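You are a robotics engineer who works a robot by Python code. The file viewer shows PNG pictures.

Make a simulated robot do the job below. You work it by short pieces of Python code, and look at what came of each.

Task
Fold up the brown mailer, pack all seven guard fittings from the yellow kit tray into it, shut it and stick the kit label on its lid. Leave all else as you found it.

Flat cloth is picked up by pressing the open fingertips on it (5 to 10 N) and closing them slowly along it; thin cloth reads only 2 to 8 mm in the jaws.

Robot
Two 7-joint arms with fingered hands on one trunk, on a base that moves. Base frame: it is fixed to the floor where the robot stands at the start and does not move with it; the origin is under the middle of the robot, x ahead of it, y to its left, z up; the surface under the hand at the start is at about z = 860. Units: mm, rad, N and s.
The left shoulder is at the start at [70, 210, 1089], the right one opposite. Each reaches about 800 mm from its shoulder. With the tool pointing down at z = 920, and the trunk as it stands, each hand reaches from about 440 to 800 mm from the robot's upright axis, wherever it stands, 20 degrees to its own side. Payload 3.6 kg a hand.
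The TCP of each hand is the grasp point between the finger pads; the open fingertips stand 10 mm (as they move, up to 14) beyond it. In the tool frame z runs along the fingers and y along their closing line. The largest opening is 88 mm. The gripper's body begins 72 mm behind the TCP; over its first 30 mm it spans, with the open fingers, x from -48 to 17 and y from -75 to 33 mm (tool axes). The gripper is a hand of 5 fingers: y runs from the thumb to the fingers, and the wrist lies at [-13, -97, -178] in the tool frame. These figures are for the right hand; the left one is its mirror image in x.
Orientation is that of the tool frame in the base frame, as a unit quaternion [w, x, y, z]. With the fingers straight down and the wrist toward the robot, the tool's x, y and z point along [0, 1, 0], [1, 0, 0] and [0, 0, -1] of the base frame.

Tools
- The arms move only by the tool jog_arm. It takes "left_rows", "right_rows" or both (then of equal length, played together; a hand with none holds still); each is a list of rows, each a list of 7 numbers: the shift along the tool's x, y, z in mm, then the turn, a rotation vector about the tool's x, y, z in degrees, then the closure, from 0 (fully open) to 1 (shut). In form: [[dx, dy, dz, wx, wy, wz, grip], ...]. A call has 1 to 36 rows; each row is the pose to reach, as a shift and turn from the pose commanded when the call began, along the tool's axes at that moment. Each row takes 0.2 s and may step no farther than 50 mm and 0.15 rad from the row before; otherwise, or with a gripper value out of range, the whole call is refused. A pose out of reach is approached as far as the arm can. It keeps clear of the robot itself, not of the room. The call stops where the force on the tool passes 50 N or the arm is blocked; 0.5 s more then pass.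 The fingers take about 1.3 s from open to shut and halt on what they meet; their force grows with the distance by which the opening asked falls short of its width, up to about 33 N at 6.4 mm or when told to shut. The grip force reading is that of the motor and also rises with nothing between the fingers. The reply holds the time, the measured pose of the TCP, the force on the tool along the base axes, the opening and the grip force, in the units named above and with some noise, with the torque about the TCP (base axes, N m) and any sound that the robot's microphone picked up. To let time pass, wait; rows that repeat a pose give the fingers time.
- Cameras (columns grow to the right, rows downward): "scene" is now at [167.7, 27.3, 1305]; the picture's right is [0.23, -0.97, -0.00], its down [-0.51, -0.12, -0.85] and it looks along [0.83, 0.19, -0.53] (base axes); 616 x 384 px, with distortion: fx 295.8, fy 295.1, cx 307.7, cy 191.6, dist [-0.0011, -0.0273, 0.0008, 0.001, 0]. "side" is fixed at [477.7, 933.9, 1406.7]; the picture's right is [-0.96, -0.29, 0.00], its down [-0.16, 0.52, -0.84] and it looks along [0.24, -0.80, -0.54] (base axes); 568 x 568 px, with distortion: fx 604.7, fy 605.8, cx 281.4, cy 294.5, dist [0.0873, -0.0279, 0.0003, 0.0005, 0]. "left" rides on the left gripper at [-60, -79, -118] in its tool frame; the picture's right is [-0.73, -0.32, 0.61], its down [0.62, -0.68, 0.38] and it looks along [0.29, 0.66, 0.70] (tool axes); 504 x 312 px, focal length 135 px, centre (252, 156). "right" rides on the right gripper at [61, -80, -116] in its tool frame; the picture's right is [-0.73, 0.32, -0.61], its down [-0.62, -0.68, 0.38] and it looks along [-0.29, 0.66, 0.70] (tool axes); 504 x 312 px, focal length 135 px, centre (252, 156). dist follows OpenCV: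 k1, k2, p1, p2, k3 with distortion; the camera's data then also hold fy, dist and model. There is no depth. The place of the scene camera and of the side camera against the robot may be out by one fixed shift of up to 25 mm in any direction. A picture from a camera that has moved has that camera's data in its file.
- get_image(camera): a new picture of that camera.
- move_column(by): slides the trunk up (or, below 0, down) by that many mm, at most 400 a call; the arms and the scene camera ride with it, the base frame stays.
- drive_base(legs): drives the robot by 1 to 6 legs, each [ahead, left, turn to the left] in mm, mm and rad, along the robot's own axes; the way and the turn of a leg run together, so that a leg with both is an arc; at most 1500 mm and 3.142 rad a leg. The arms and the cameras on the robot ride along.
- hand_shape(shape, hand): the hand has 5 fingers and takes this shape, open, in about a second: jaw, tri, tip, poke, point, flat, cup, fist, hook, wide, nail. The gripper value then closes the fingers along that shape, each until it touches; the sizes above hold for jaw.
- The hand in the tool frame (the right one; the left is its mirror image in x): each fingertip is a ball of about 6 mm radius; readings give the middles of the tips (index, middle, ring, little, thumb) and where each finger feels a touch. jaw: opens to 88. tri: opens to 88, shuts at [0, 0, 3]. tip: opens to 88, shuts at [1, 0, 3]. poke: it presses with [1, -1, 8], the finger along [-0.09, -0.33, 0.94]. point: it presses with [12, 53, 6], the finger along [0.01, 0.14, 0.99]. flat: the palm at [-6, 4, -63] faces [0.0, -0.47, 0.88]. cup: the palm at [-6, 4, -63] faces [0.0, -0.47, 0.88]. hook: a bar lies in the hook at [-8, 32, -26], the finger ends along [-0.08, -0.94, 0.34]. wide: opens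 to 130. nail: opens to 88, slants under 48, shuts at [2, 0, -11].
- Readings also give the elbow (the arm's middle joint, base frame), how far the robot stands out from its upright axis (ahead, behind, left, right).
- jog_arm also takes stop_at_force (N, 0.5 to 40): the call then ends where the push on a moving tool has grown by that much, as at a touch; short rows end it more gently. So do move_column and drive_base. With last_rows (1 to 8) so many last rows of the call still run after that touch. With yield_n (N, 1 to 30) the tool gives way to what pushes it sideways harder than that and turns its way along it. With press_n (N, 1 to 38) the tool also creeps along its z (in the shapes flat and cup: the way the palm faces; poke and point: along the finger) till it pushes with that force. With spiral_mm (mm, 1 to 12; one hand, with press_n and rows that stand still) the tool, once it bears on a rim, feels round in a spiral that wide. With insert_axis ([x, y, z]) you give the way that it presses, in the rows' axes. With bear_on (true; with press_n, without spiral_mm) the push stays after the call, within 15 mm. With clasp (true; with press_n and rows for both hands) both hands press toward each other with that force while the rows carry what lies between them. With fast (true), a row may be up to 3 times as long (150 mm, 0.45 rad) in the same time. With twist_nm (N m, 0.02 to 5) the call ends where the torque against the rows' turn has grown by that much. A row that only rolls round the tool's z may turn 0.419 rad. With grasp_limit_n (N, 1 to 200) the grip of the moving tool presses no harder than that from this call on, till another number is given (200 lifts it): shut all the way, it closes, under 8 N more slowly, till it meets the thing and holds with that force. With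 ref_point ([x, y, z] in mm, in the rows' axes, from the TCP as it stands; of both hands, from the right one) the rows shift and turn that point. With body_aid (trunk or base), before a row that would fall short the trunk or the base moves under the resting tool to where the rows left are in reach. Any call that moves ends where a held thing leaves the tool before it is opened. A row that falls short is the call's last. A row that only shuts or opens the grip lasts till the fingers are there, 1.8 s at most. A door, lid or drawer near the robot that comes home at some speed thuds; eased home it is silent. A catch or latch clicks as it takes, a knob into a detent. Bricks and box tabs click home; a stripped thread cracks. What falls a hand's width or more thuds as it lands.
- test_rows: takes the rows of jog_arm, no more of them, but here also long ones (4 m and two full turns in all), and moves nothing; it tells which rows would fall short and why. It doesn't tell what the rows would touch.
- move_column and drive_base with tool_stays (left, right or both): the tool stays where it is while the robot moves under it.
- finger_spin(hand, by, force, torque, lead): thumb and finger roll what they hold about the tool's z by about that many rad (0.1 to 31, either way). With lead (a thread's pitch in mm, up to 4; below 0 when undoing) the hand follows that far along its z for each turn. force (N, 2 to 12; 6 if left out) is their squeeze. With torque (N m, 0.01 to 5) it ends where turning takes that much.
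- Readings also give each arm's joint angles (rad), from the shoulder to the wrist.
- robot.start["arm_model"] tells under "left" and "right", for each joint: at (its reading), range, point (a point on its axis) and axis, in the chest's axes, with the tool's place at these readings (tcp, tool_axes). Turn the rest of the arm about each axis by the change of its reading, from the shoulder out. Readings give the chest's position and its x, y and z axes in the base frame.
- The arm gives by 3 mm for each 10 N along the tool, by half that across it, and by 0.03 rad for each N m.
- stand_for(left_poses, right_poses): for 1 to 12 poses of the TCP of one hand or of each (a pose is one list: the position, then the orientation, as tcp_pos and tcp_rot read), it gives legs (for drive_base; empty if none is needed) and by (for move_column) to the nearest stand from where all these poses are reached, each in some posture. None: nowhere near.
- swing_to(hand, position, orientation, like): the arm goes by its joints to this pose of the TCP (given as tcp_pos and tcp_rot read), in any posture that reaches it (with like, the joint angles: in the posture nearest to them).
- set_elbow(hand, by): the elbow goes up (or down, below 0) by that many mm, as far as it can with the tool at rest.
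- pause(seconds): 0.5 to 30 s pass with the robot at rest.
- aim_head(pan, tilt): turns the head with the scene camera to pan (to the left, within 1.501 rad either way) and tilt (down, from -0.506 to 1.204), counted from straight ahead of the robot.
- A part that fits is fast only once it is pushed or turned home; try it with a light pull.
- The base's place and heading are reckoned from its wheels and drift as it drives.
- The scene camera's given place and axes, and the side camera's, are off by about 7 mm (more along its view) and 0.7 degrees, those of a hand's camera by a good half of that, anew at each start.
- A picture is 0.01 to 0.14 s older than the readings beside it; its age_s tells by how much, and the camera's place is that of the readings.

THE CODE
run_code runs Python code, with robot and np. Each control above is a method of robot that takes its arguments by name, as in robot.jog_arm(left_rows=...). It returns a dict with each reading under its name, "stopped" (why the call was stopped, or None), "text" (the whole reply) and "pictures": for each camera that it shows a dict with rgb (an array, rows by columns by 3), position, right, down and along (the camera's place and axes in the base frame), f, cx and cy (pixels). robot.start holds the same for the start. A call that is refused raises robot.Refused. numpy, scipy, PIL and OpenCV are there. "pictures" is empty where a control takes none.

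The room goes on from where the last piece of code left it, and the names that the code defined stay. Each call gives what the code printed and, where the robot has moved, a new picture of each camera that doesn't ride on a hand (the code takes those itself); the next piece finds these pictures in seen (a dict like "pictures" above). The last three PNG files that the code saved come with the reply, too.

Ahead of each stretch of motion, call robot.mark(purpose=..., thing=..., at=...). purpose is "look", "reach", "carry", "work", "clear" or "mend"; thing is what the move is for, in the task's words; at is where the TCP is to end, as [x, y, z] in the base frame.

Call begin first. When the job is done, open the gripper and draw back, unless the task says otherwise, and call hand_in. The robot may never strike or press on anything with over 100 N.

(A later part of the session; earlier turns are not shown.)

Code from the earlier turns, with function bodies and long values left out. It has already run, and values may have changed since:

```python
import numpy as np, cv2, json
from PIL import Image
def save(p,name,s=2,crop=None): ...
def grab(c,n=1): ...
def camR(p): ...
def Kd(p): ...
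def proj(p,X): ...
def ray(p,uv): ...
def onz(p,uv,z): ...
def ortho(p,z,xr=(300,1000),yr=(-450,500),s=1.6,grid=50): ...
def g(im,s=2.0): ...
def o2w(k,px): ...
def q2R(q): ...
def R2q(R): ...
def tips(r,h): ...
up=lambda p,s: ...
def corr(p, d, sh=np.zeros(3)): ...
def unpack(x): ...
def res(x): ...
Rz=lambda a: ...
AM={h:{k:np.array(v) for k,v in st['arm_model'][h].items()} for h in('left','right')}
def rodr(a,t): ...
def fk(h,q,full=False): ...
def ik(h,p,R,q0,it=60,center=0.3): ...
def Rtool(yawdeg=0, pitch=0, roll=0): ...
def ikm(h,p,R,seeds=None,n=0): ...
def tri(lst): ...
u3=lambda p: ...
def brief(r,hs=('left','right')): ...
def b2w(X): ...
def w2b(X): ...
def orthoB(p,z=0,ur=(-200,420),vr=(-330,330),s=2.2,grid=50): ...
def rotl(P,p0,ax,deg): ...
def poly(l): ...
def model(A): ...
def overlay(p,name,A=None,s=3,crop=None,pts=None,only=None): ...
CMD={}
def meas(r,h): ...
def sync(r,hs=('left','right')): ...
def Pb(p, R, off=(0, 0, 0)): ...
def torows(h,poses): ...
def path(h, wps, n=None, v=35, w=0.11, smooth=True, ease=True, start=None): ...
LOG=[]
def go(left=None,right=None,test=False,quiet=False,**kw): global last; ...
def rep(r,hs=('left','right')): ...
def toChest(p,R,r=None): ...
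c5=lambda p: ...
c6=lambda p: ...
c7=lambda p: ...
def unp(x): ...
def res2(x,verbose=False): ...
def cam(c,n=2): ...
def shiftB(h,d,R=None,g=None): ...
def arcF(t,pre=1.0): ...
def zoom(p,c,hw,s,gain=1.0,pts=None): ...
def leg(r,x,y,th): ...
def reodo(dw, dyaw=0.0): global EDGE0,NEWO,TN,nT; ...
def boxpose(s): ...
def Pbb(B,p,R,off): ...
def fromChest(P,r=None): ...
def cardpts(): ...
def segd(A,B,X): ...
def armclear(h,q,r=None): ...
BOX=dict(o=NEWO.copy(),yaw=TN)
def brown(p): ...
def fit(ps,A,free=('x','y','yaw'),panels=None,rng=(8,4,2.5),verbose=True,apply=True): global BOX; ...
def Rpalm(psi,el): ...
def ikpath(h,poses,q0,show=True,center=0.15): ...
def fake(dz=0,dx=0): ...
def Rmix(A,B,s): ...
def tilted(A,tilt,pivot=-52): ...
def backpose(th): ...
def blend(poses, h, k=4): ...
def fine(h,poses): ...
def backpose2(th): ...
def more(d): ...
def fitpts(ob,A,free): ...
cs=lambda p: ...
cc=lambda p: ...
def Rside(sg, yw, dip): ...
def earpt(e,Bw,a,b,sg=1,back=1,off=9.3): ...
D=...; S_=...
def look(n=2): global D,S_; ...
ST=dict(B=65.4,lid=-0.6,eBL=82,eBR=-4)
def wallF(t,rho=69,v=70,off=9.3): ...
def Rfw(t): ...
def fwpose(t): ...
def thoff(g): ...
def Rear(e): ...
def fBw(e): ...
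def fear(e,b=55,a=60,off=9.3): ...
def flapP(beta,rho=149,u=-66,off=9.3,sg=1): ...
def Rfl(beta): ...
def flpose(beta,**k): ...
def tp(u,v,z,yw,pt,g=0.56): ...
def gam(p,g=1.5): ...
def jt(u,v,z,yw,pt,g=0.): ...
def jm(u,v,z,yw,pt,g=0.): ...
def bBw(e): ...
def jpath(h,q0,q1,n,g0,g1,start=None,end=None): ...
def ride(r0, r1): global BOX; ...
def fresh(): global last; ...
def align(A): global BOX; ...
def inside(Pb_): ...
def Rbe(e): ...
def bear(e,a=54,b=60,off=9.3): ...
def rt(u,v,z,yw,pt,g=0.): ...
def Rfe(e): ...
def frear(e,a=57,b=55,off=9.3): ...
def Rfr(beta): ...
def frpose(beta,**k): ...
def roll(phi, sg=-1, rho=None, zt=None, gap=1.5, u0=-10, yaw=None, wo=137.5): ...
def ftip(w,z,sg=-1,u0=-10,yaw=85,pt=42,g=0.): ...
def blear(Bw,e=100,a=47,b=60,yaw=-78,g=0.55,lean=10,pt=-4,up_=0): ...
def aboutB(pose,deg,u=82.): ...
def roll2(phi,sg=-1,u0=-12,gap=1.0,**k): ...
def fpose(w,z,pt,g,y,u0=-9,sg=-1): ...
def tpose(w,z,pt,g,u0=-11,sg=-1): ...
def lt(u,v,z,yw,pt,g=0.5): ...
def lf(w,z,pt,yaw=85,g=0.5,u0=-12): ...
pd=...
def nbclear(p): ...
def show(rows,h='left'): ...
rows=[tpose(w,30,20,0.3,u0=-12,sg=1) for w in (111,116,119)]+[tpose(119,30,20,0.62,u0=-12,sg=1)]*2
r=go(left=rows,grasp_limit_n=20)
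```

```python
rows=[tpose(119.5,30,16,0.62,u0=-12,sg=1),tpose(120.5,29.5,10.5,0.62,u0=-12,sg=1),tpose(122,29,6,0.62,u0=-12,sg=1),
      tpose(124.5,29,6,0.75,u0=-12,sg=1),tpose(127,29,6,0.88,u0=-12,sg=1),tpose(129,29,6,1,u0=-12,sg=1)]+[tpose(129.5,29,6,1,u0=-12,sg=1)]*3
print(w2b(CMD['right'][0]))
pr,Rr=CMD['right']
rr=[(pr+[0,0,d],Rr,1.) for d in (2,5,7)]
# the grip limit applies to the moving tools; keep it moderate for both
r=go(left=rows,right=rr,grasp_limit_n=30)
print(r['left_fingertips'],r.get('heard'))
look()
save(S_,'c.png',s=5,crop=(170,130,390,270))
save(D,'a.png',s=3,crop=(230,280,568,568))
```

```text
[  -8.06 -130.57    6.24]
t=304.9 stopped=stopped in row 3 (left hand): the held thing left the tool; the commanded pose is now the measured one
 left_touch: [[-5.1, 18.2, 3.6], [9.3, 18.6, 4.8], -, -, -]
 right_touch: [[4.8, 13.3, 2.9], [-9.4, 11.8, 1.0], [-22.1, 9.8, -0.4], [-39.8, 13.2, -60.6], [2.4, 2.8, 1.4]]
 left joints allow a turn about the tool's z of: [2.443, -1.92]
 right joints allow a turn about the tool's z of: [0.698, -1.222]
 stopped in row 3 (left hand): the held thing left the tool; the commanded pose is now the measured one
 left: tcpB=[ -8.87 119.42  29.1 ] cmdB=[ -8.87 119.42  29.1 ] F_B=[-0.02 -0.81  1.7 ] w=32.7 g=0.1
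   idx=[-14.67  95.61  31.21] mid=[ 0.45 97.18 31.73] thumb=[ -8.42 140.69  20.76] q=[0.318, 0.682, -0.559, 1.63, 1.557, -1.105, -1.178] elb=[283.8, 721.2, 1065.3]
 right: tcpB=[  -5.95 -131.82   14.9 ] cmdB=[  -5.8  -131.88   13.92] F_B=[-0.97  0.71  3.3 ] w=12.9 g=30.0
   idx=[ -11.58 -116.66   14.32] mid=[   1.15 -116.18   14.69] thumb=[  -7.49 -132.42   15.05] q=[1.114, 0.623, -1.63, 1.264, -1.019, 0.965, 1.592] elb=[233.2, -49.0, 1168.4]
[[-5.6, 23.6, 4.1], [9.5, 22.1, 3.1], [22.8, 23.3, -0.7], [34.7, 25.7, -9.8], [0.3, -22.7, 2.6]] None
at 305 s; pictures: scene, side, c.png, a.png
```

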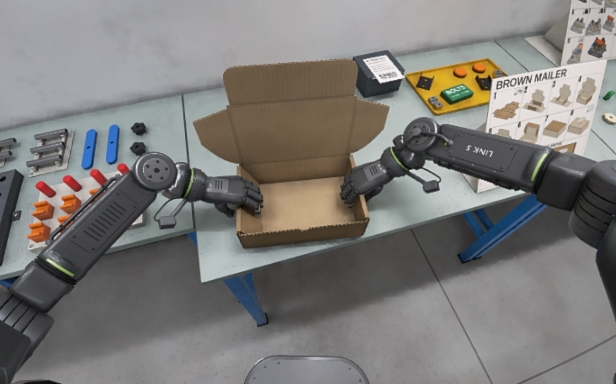

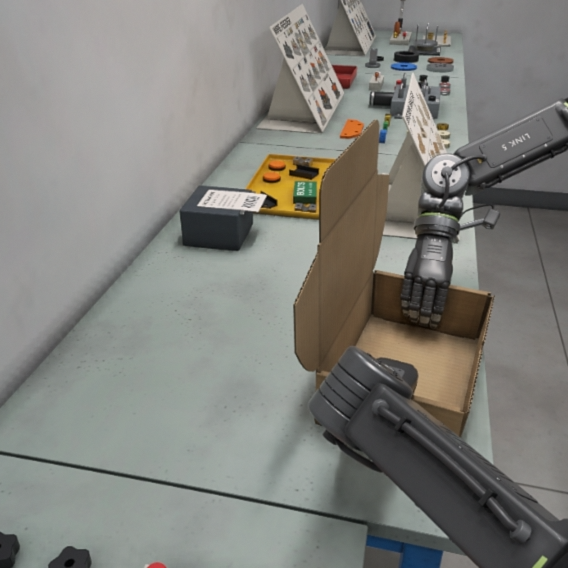

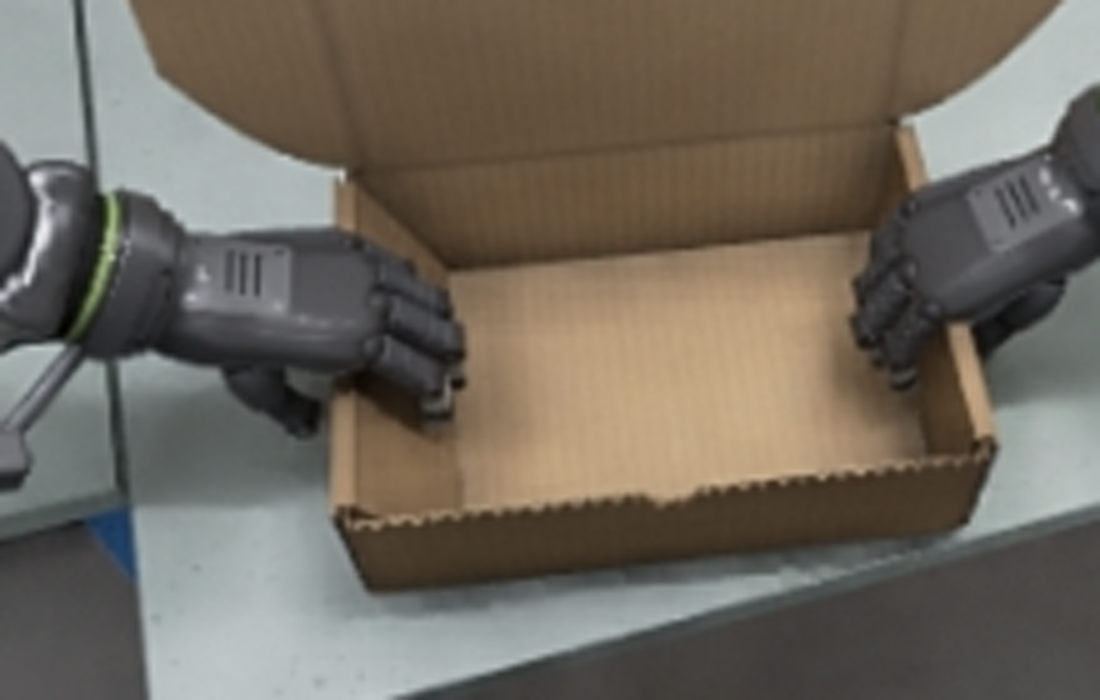

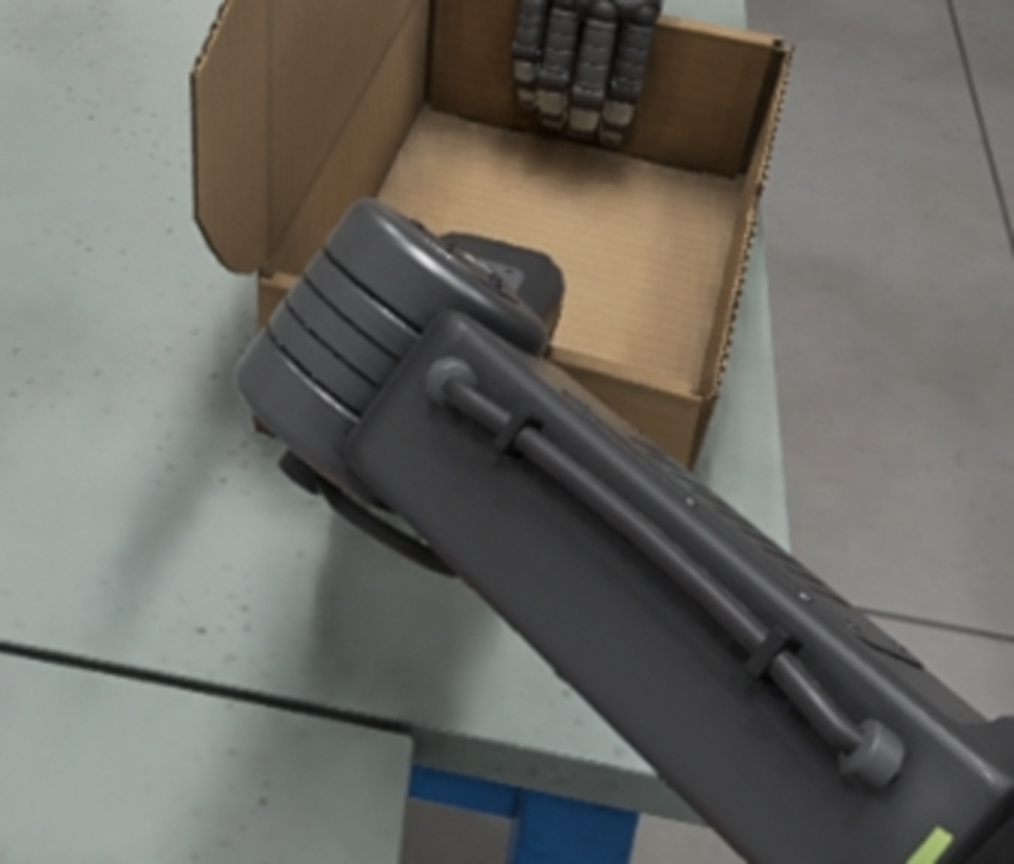

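```python
Rb=Rz(-BOX['yaw'])@CMD['left'][1]; print(np.degrees(np.arcsin(Rb[2,1])),Rb.round(3))
U0=-10
rows=[tpose(119.6,29,14,0.8,u0=U0,sg=1),tpose(120.3,29,13,1,u0=U0,sg=1),tpose(121.5,29,12,1,u0=U0,sg=1),
      tpose(123.5,29,10,1,u0=U0,sg=1),tpose(126,29,8,1,u0=U0,sg=1),tpose(128,29,6.5,1,u0=U0,sg=1)]+[tpose(129,29,6,1,u0=U0,sg=1)]*3
r=go(left=rows,grasp_limit_n=30)
print(r['left_fingertips'],r.get('heard'))
look()
save(S_,'c.png',s=5,crop=(170,130,390,270))
save(D,'a.png',s=3,crop=(230,280,568,568))
```

```text
14.860626226293869 [[ 1.   -0.01 -0.01]
 [-0.01 -0.97 -0.26]
 [-0.    0.26 -0.97]]
t=306.8 stopped=None
 left_mean force: [-0.27, -9.14, 1.9]
 left_touch: [[-7.1, 17.2, 3.6], [9.0, 17.2, 3.0], [23.2, 16.1, 1.2], [35.8, 15.0, -9.7], [-1.2, -7.2, 1.4]]
 right_mean force: [0.34, 7.43, 3.23]
 right_touch: [[4.7, 13.6, 1.8], [-10.0, 12.3, 2.5], [-22.7, 10.6, -1.1], [-40.2, 12.7, -61.2], [1.1, 4.2, -0.3]]
 left joints allow a turn about the tool's z of: [2.618, -1.745]
 left: tcpB=[-11.43 126.    29.5 ] cmdB=[-10. 129.  29.] F_B=[ 0.98 -8.85  1.5 ] w=21.3 g=30.0
   idx=[-18.3  105.21  28.88] mid=[ -2.2  105.41  30.22] thumb=[-12.59 136.13  25.7 ] q=[0.363, 0.712, -0.62, 1.696, 1.408, -1.134, -1.023] elb=[290.5, 720.5, 1073.0]
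[[-6.8, 20.6, 3.0], [9.3, 20.5, 1.7], [22.8, 19.9, 0.2], [36.8, 18.1, -10.4], [-1.2, -10.5, 2.6]] None
at 307 s; pictures: scene, side, c.png, a.png
```

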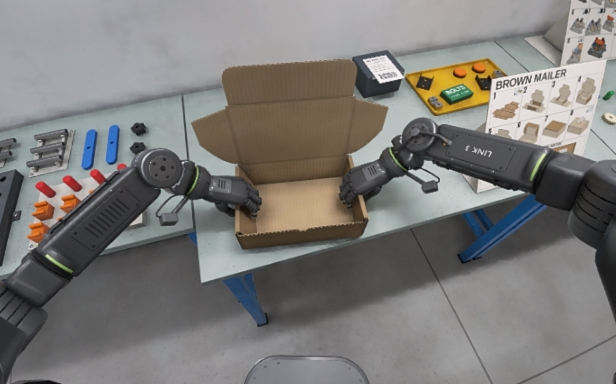

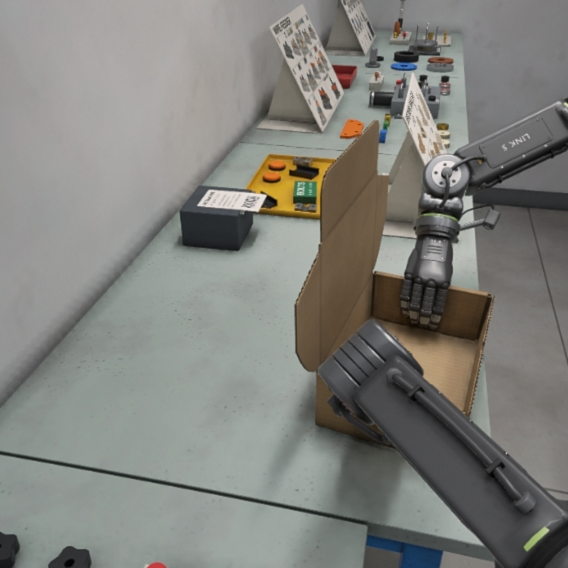

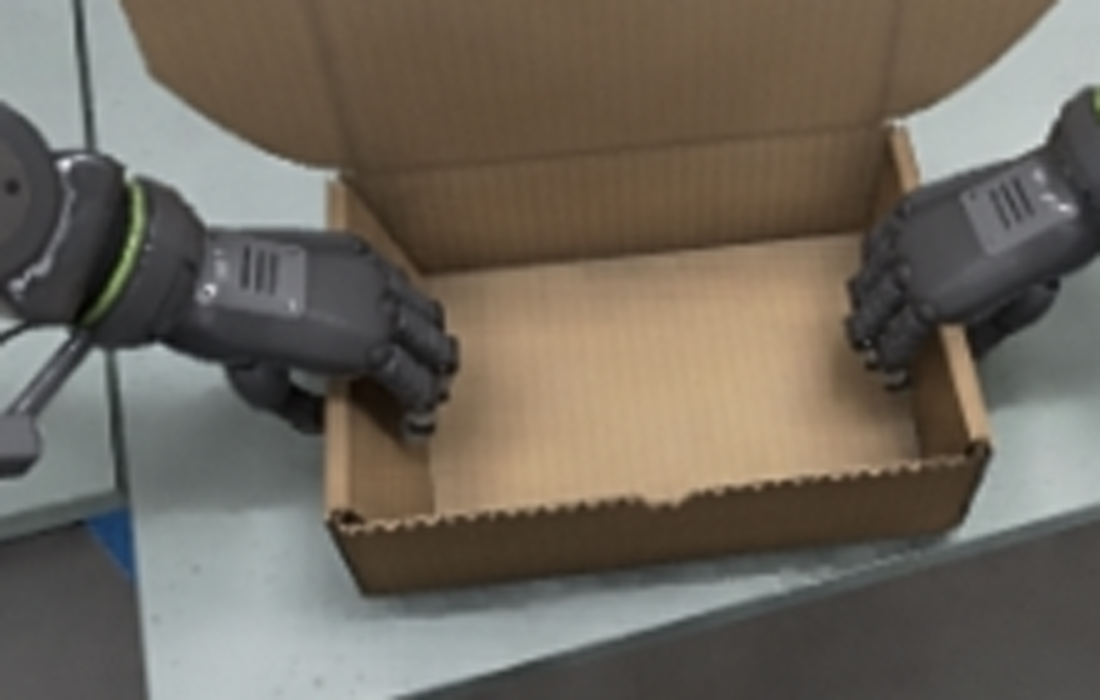

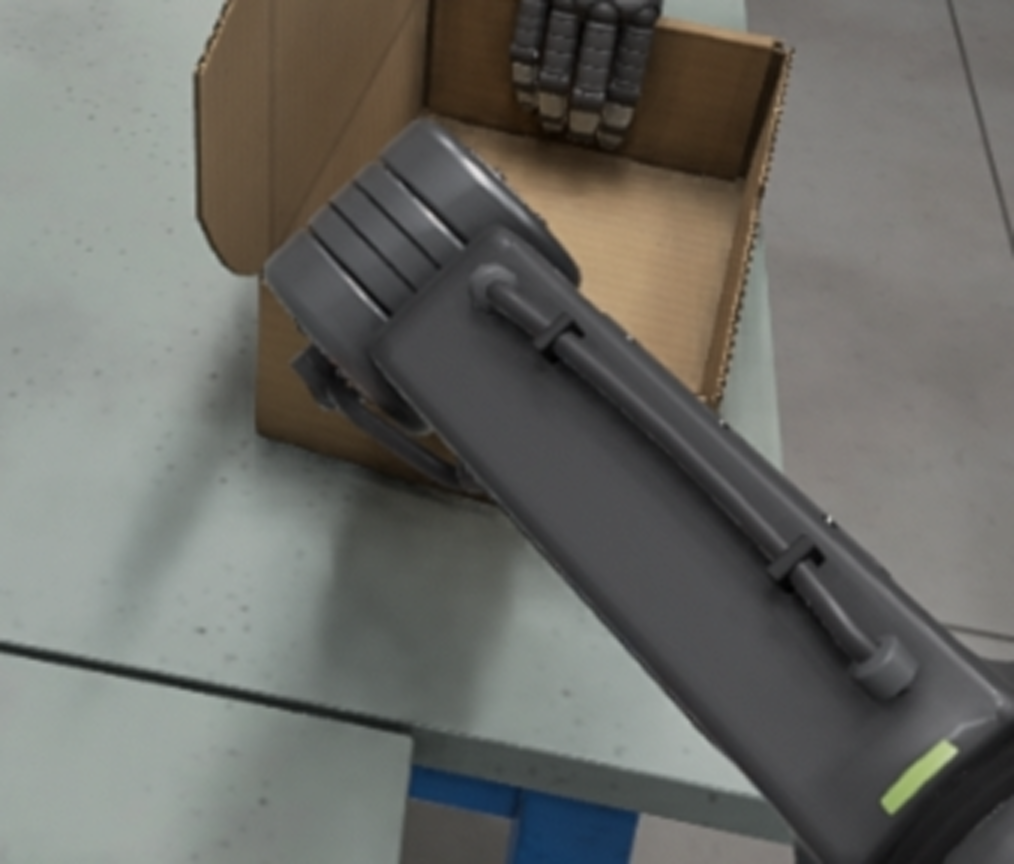

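```python
Rc=cam('right',3); Lc=cam('left',3)
save(Rc,'a.png',s=3)
save(Lc,'b.png',s=3)
ST.update(oL=90,iL=168)
overlay(S_,'c.png',ST,s=7,crop=(200,140,340,260),only=('iL','oL','base'))
```

```text
at 307 s; pictures: a.png, b.png, c.png
```

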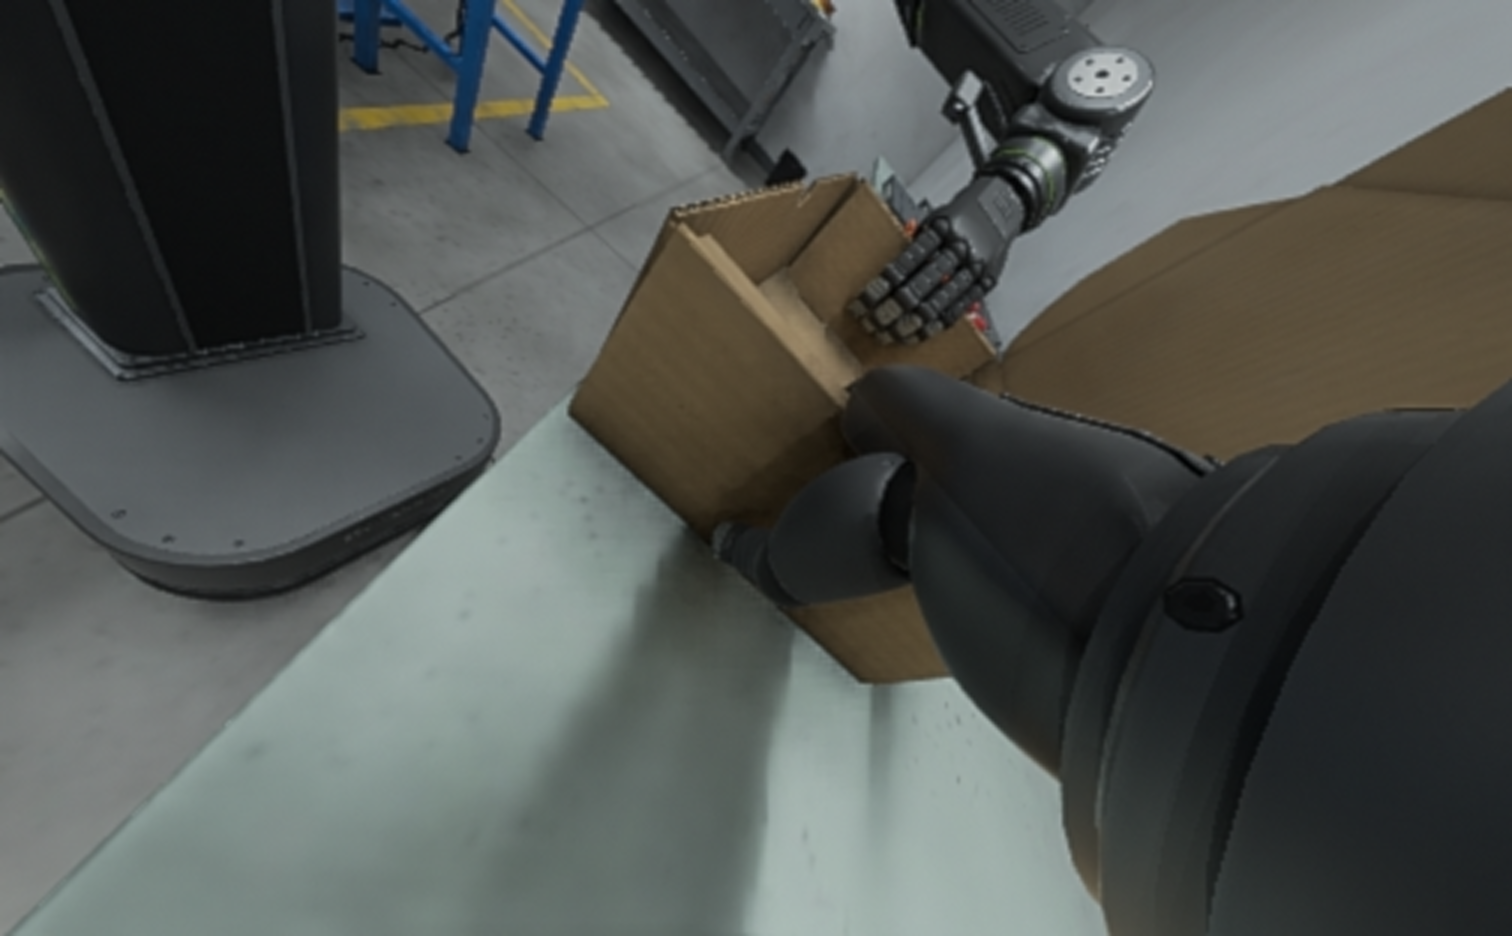

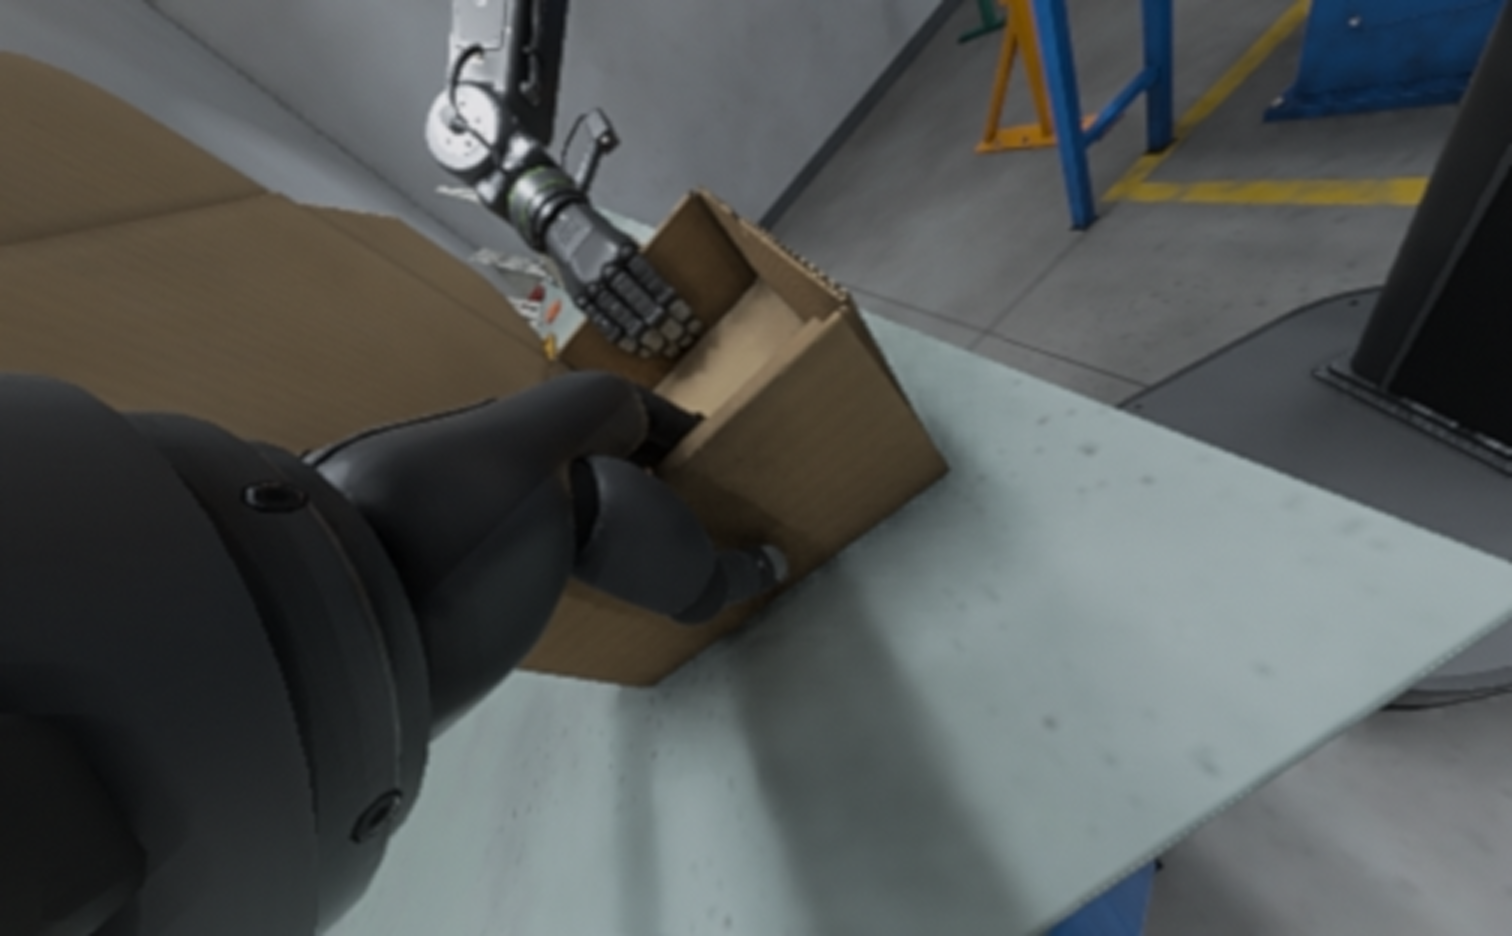

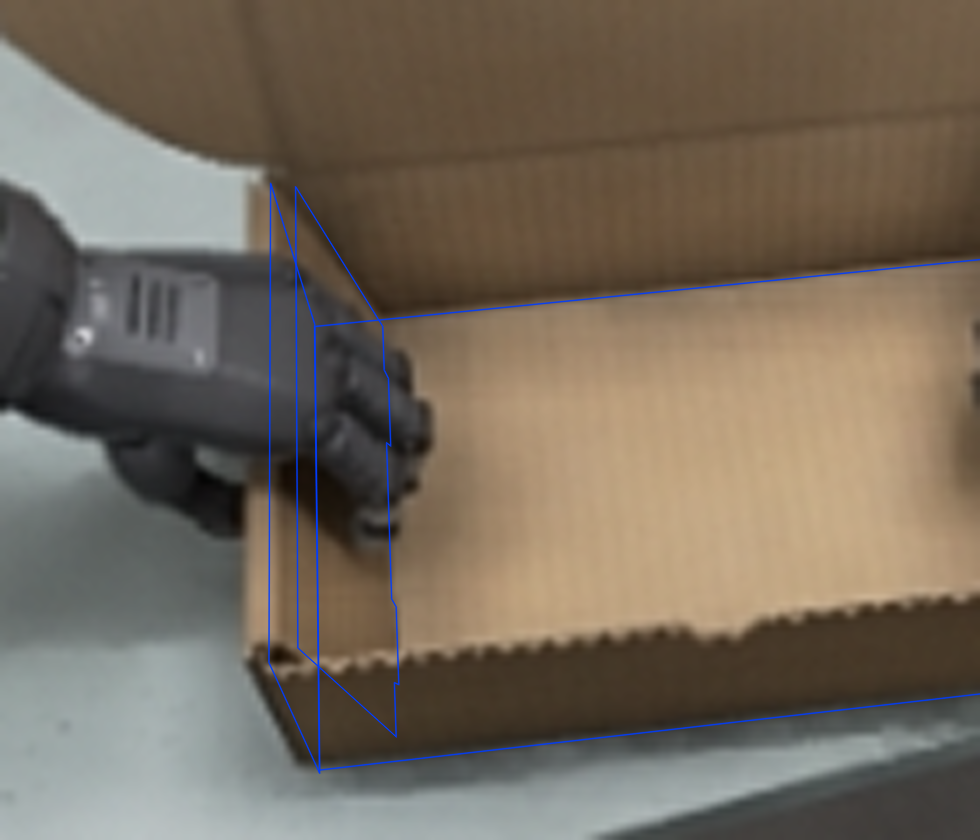

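```python
robot.mark(purpose='mend',thing='brown mailer left inner wall',at=[float(x) for x in tpose(132,30,13,1,u0=U0,sg=1)[0]])
rows=[tpose(129,29.5,8,1,u0=U0,sg=1),tpose(129.5,30,10.5,1,u0=U0,sg=1),tpose(131,30.5,12.5,1,u0=U0,sg=1)]+[tpose(132,30.5,13,1,u0=U0,sg=1)]*3
r=go(left=rows,grasp_limit_n=200)
print(r['left_fingertips'],r.get('heard'))
look()
save(S_,'c.png',s=5,crop=(170,130,390,270))
```

```text
t=308.6 stopped=None
 left_mean force: [-0.7, -5.18, -1.65]
 left_touch: [[-4.3, 6.6, 0.8], [9.2, 7.2, 1.0], [22.9, 6.5, -1.7], [41.8, 18.3, -49.9], [-1.3, -2.1, 2.2]]
 right_mean force: [0.65, 4.8, 3.41]
 right_touch: [[4.1, 13.9, 2.0], [-8.3, 12.4, 1.9], [-23.5, 10.2, -0.8], [-40.2, 12.8, -60.5], [0.8, 3.9, 0.2]]
 left joints allow a turn about the tool's z of: [2.443, -1.92]
 left: tcpB=[-12.31 130.74  30.  ] cmdB=[-10.  132.   30.5] F_B=[-1.01 -5.02 -1.5 ] w=10.5 g=32.9
   idx=[-16.58 120.24  29.42] mid=[ -4.29 119.1   30.73] thumb=[-13.82 136.4   28.17] q=[0.321, 0.714, -0.567, 1.658, 1.529, -1.119, -1.15] elb=[284.4, 724.5, 1071.1]
[[-4.1, 10.2, 2.8], [8.2, 11.4, 1.7], [22.7, 11.7, -1.9], [34.4, 13.8, -11.3], [-1.6, -5.9, 0.6]] None
at 309 s; pictures: scene, side, c.png
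```

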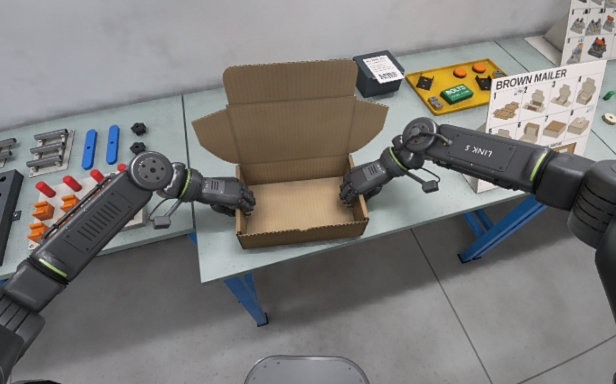

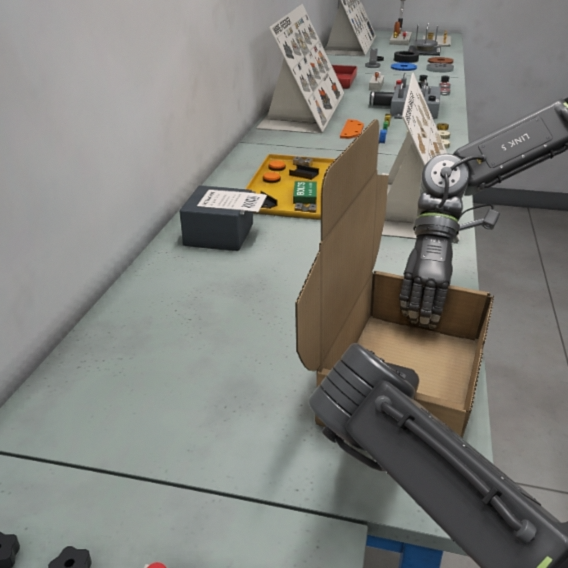

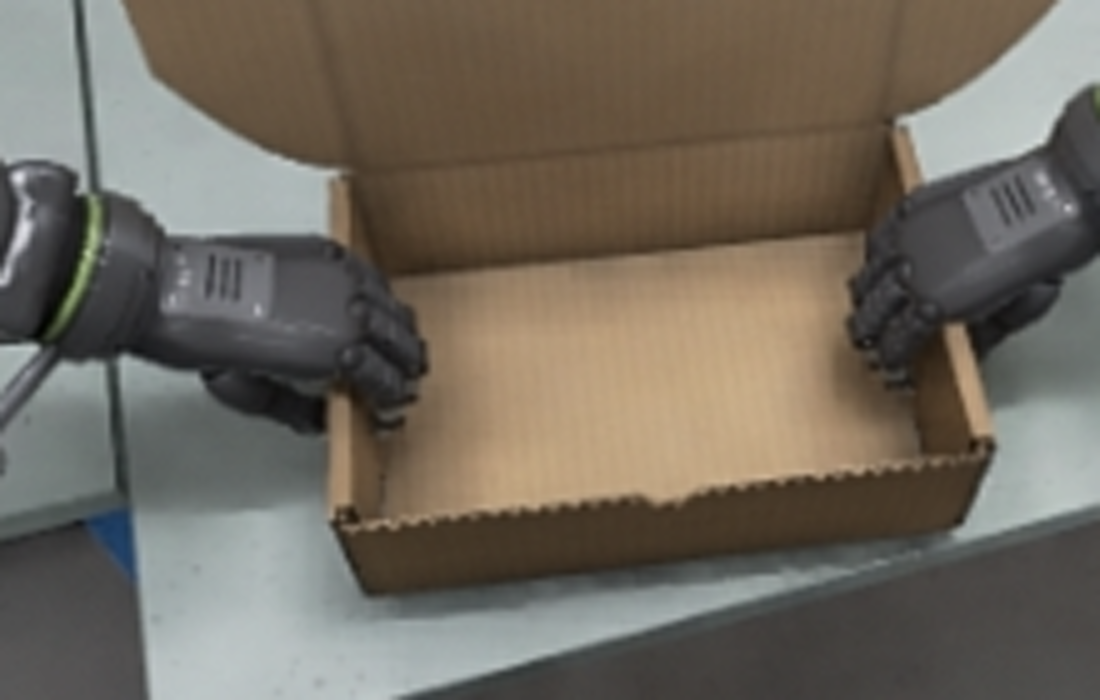

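```python
robot.mark(purpose='work',thing='brown mailer left wall tabs',at=[float(x) for x in tpose(131,16,6,1,u0=U0,sg=1)[0]])
rows=[tpose(132,30,11,1,u0=U0,sg=1),tpose(132.5,29.5,8,1,u0=U0,sg=1)]+[tpose(133,29,6,1,u0=U0,sg=1)]*9
r=go(left=rows,press_n=34,grasp_limit_n=7)
print(r['left_fingertips'],r.get('heard'))
look()
save(S_,'c.png',s=5,crop=(170,130,390,270))
```

```text
t=311.0 stopped=None
 left_mean force: [-0.8, 3.55, 25.02]
 left_touch: [[-5.2, 7.3, 1.3], -, [23.1, 6.3, 0.0], [40.6, 13.5, -61.3], [-0.2, -3.0, 1.4]]
 right_mean force: [1.24, 1.81, 2.56]
 right_touch: [[3.9, 13.3, 2.3], [-9.1, 12.0, 0.9], [-22.4, 10.0, -0.9], [-40.0, 13.7, -59.7], [0.9, 3.8, 1.0]]
 left joints allow a turn about the tool's z of: [2.618, -2.094]
 heard: click, click
 left: tcpB=[-10.66 129.29  14.  ] cmdB=[-10.61 128.07   4.  ] F_B=[ 0.07  4.33 33.3 ] w=12.5 g=6.3
   idx=[-16.1  117.02  12.92] mid=[ -1.41 115.81  13.63] thumb=[-11.09 135.7   11.05] q=[0.36, 0.691, -0.63, 1.639, 1.401, -1.115, -1.075] elb=[290.2, 716.4, 1067.6]
[[-5.4, 12.1, 2.4], [9.3, 13.3, 2.0], [23.5, 10.9, -0.1], [35.0, 14.3, -9.6], [-0.5, -6.7, 2.2]] click, click
at 311 s; pictures: scene, side, c.png
```

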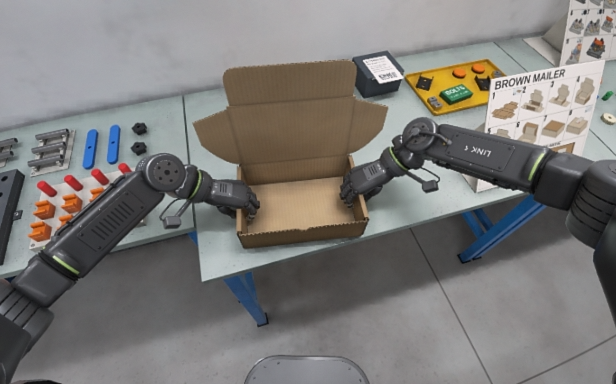

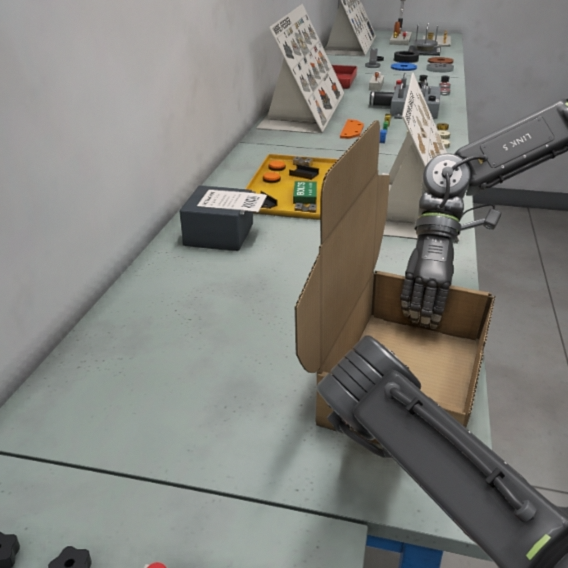

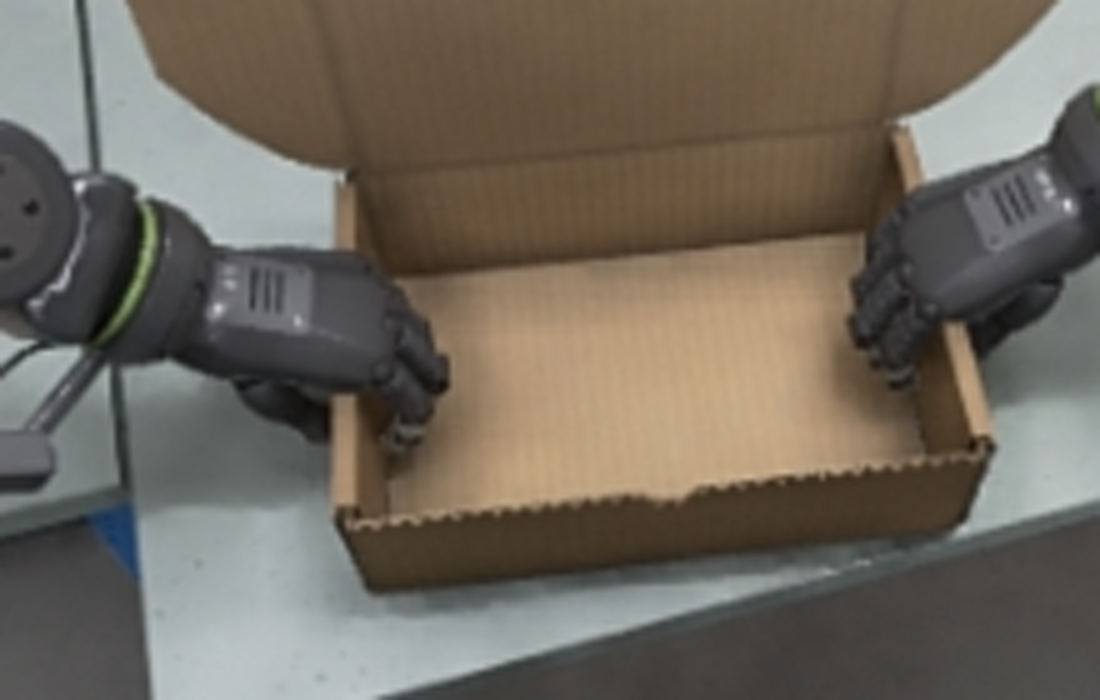

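```python
ST.update(oL=90,iL=180,eFL=90,eBL=90)
look(8)
save(D,'a.png',s=10,crop=(235,145,350,230))
save(S_,'b.png',s=10,crop=(395,50,515,125))
```

```text
at 311 s; pictures: a.png, b.png
```

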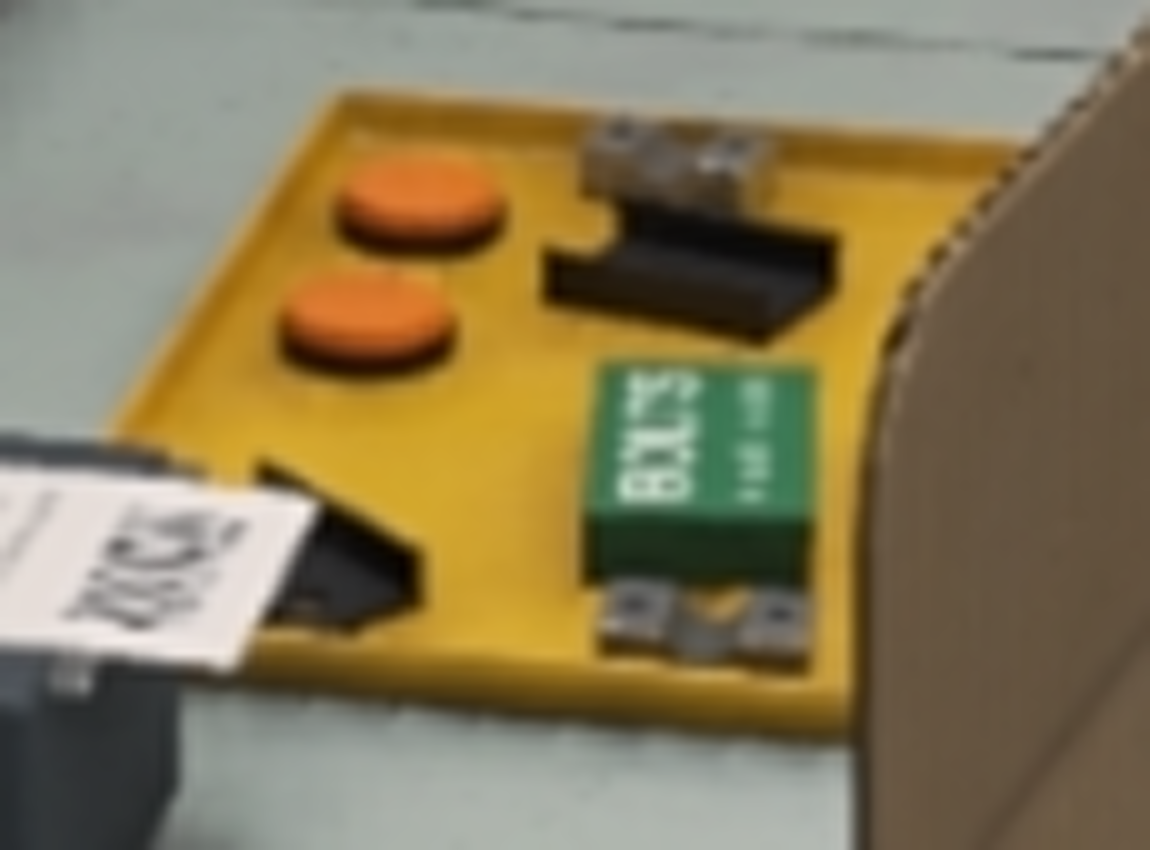

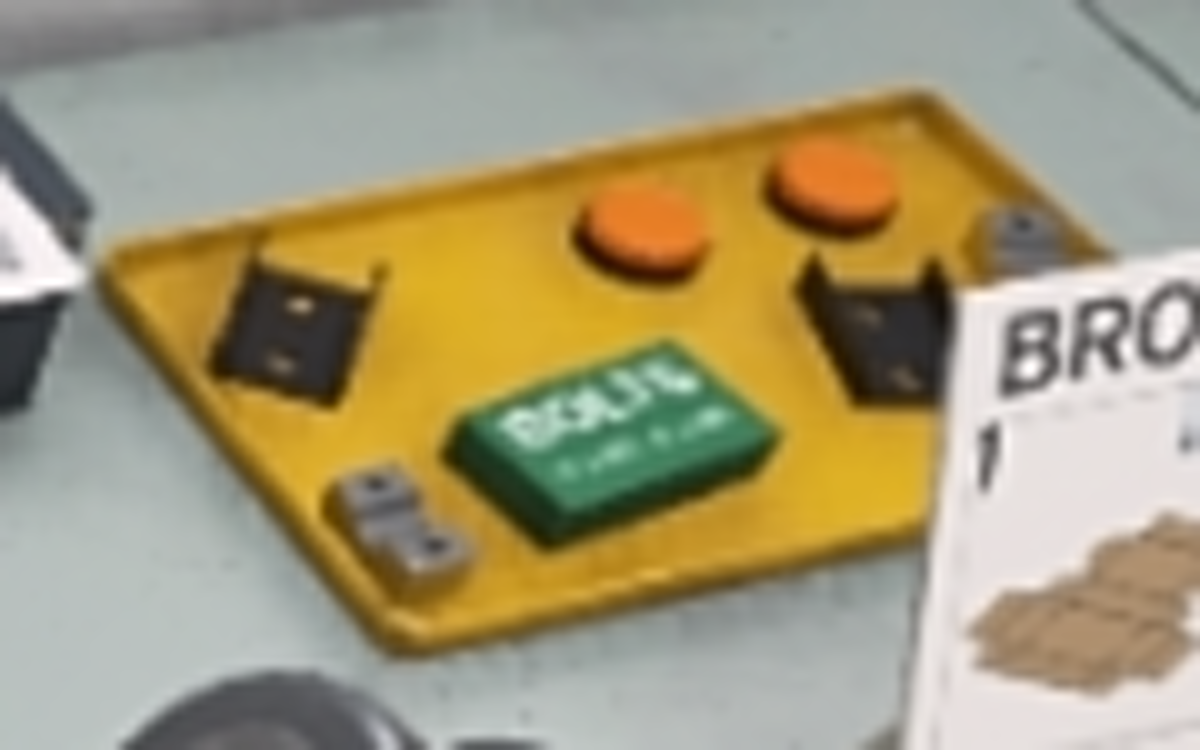

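```python
d_=lambda x,y:np.array([235+(x+.5)/10-.5,145+(y+.5)/10-.5]); s_=lambda x,y:np.array([395+(x+.5)/10-.5,50+(y+.5)/10-.5])
for nm,a,b in [('disc1',(368,312),(645,222)),('disc2',(422,193),(835,176)),('trayFR',(343,93),(925,92)),('bolt c1',(600,362),(668,340)),('bolt c2',(817,368),(783,428)),('bolt c3',(813,520),(563,513)),('bolt c4',(584,513),(458,413)),
  ('cl1 h1',(632,606),(378,485)),('cl1 h2',(778,615),(435,545)),('cl2 h1',(622,132),(1022,225))]:
    X,e=tri([(D,d_(*a)),(S_,s_(*b))]); print(nm,X.round(1),e)
a=ortho(S_,872,xr=(680,1000),yr=(-520,60),s=2.4); b=ortho(D,872,xr=(680,1000),yr=(-520,60),s=2.4)
Image.fromarray(a).save('a.png'); Image.fromarray(b).save('b.png')
# table legs on the floor
print(onz(S_,np.array([[263,323],[465,259],[10,360]]),0).round())
print(AM['right']['range'].round(2)); print(np.round(AM['right']['point'])); print(AM['right']['tcp'])
```

```text
disc1 [ 870.7 -318.   875.5] [0.7, 0.7]
disc2 [ 880.8 -393.3  875.5] [0.7, 0.7]
trayFR [ 918.9 -450.9  875.7] [0.1, 0.1]
bolt c1 [ 806.5 -287.4  882.5] [0.1, 0.1]
bolt c2 [ 760.2 -299.9  882.4] [0.7, 0.7]
bolt c3 [ 739.7 -216.   882.9] [0.4, 0.4]
bolt c4 [ 787.3 -206.3  882.9] [0.2, 0.2]
cl1 h1 [ 766.9 -171.8  878.9] [0.3, 0.3]
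cl1 h2 [ 736.8 -174.5  880.2] [0.1, 0.1]
cl2 h1 [ 843.2 -438.5  878. ] [0.4, 0.4]
[[ 429.  490.    0.]
 [ 502. -565.    0.]
 [ 496. 1641.    0.]]
[[-1.15  2.97]
 [-0.4   2.57]
 [-2.57  2.57]
 [ 0.03  2.51]
 [-2.86  2.86]
 [-1.41  1.41]
 [-3.    3.  ]]
[[  68. -143.    0.]
 [  68. -211.    0.]
 [ 112. -279.   43.]
 [ 234. -420.  154.]
 [ 308. -368.  193.]
 [ 427. -219.  244.]
 [ 461. -219.  200.]]
[ 524.7 -206.5   66.7]
at 311 s; pictures: a.png, b.png
```

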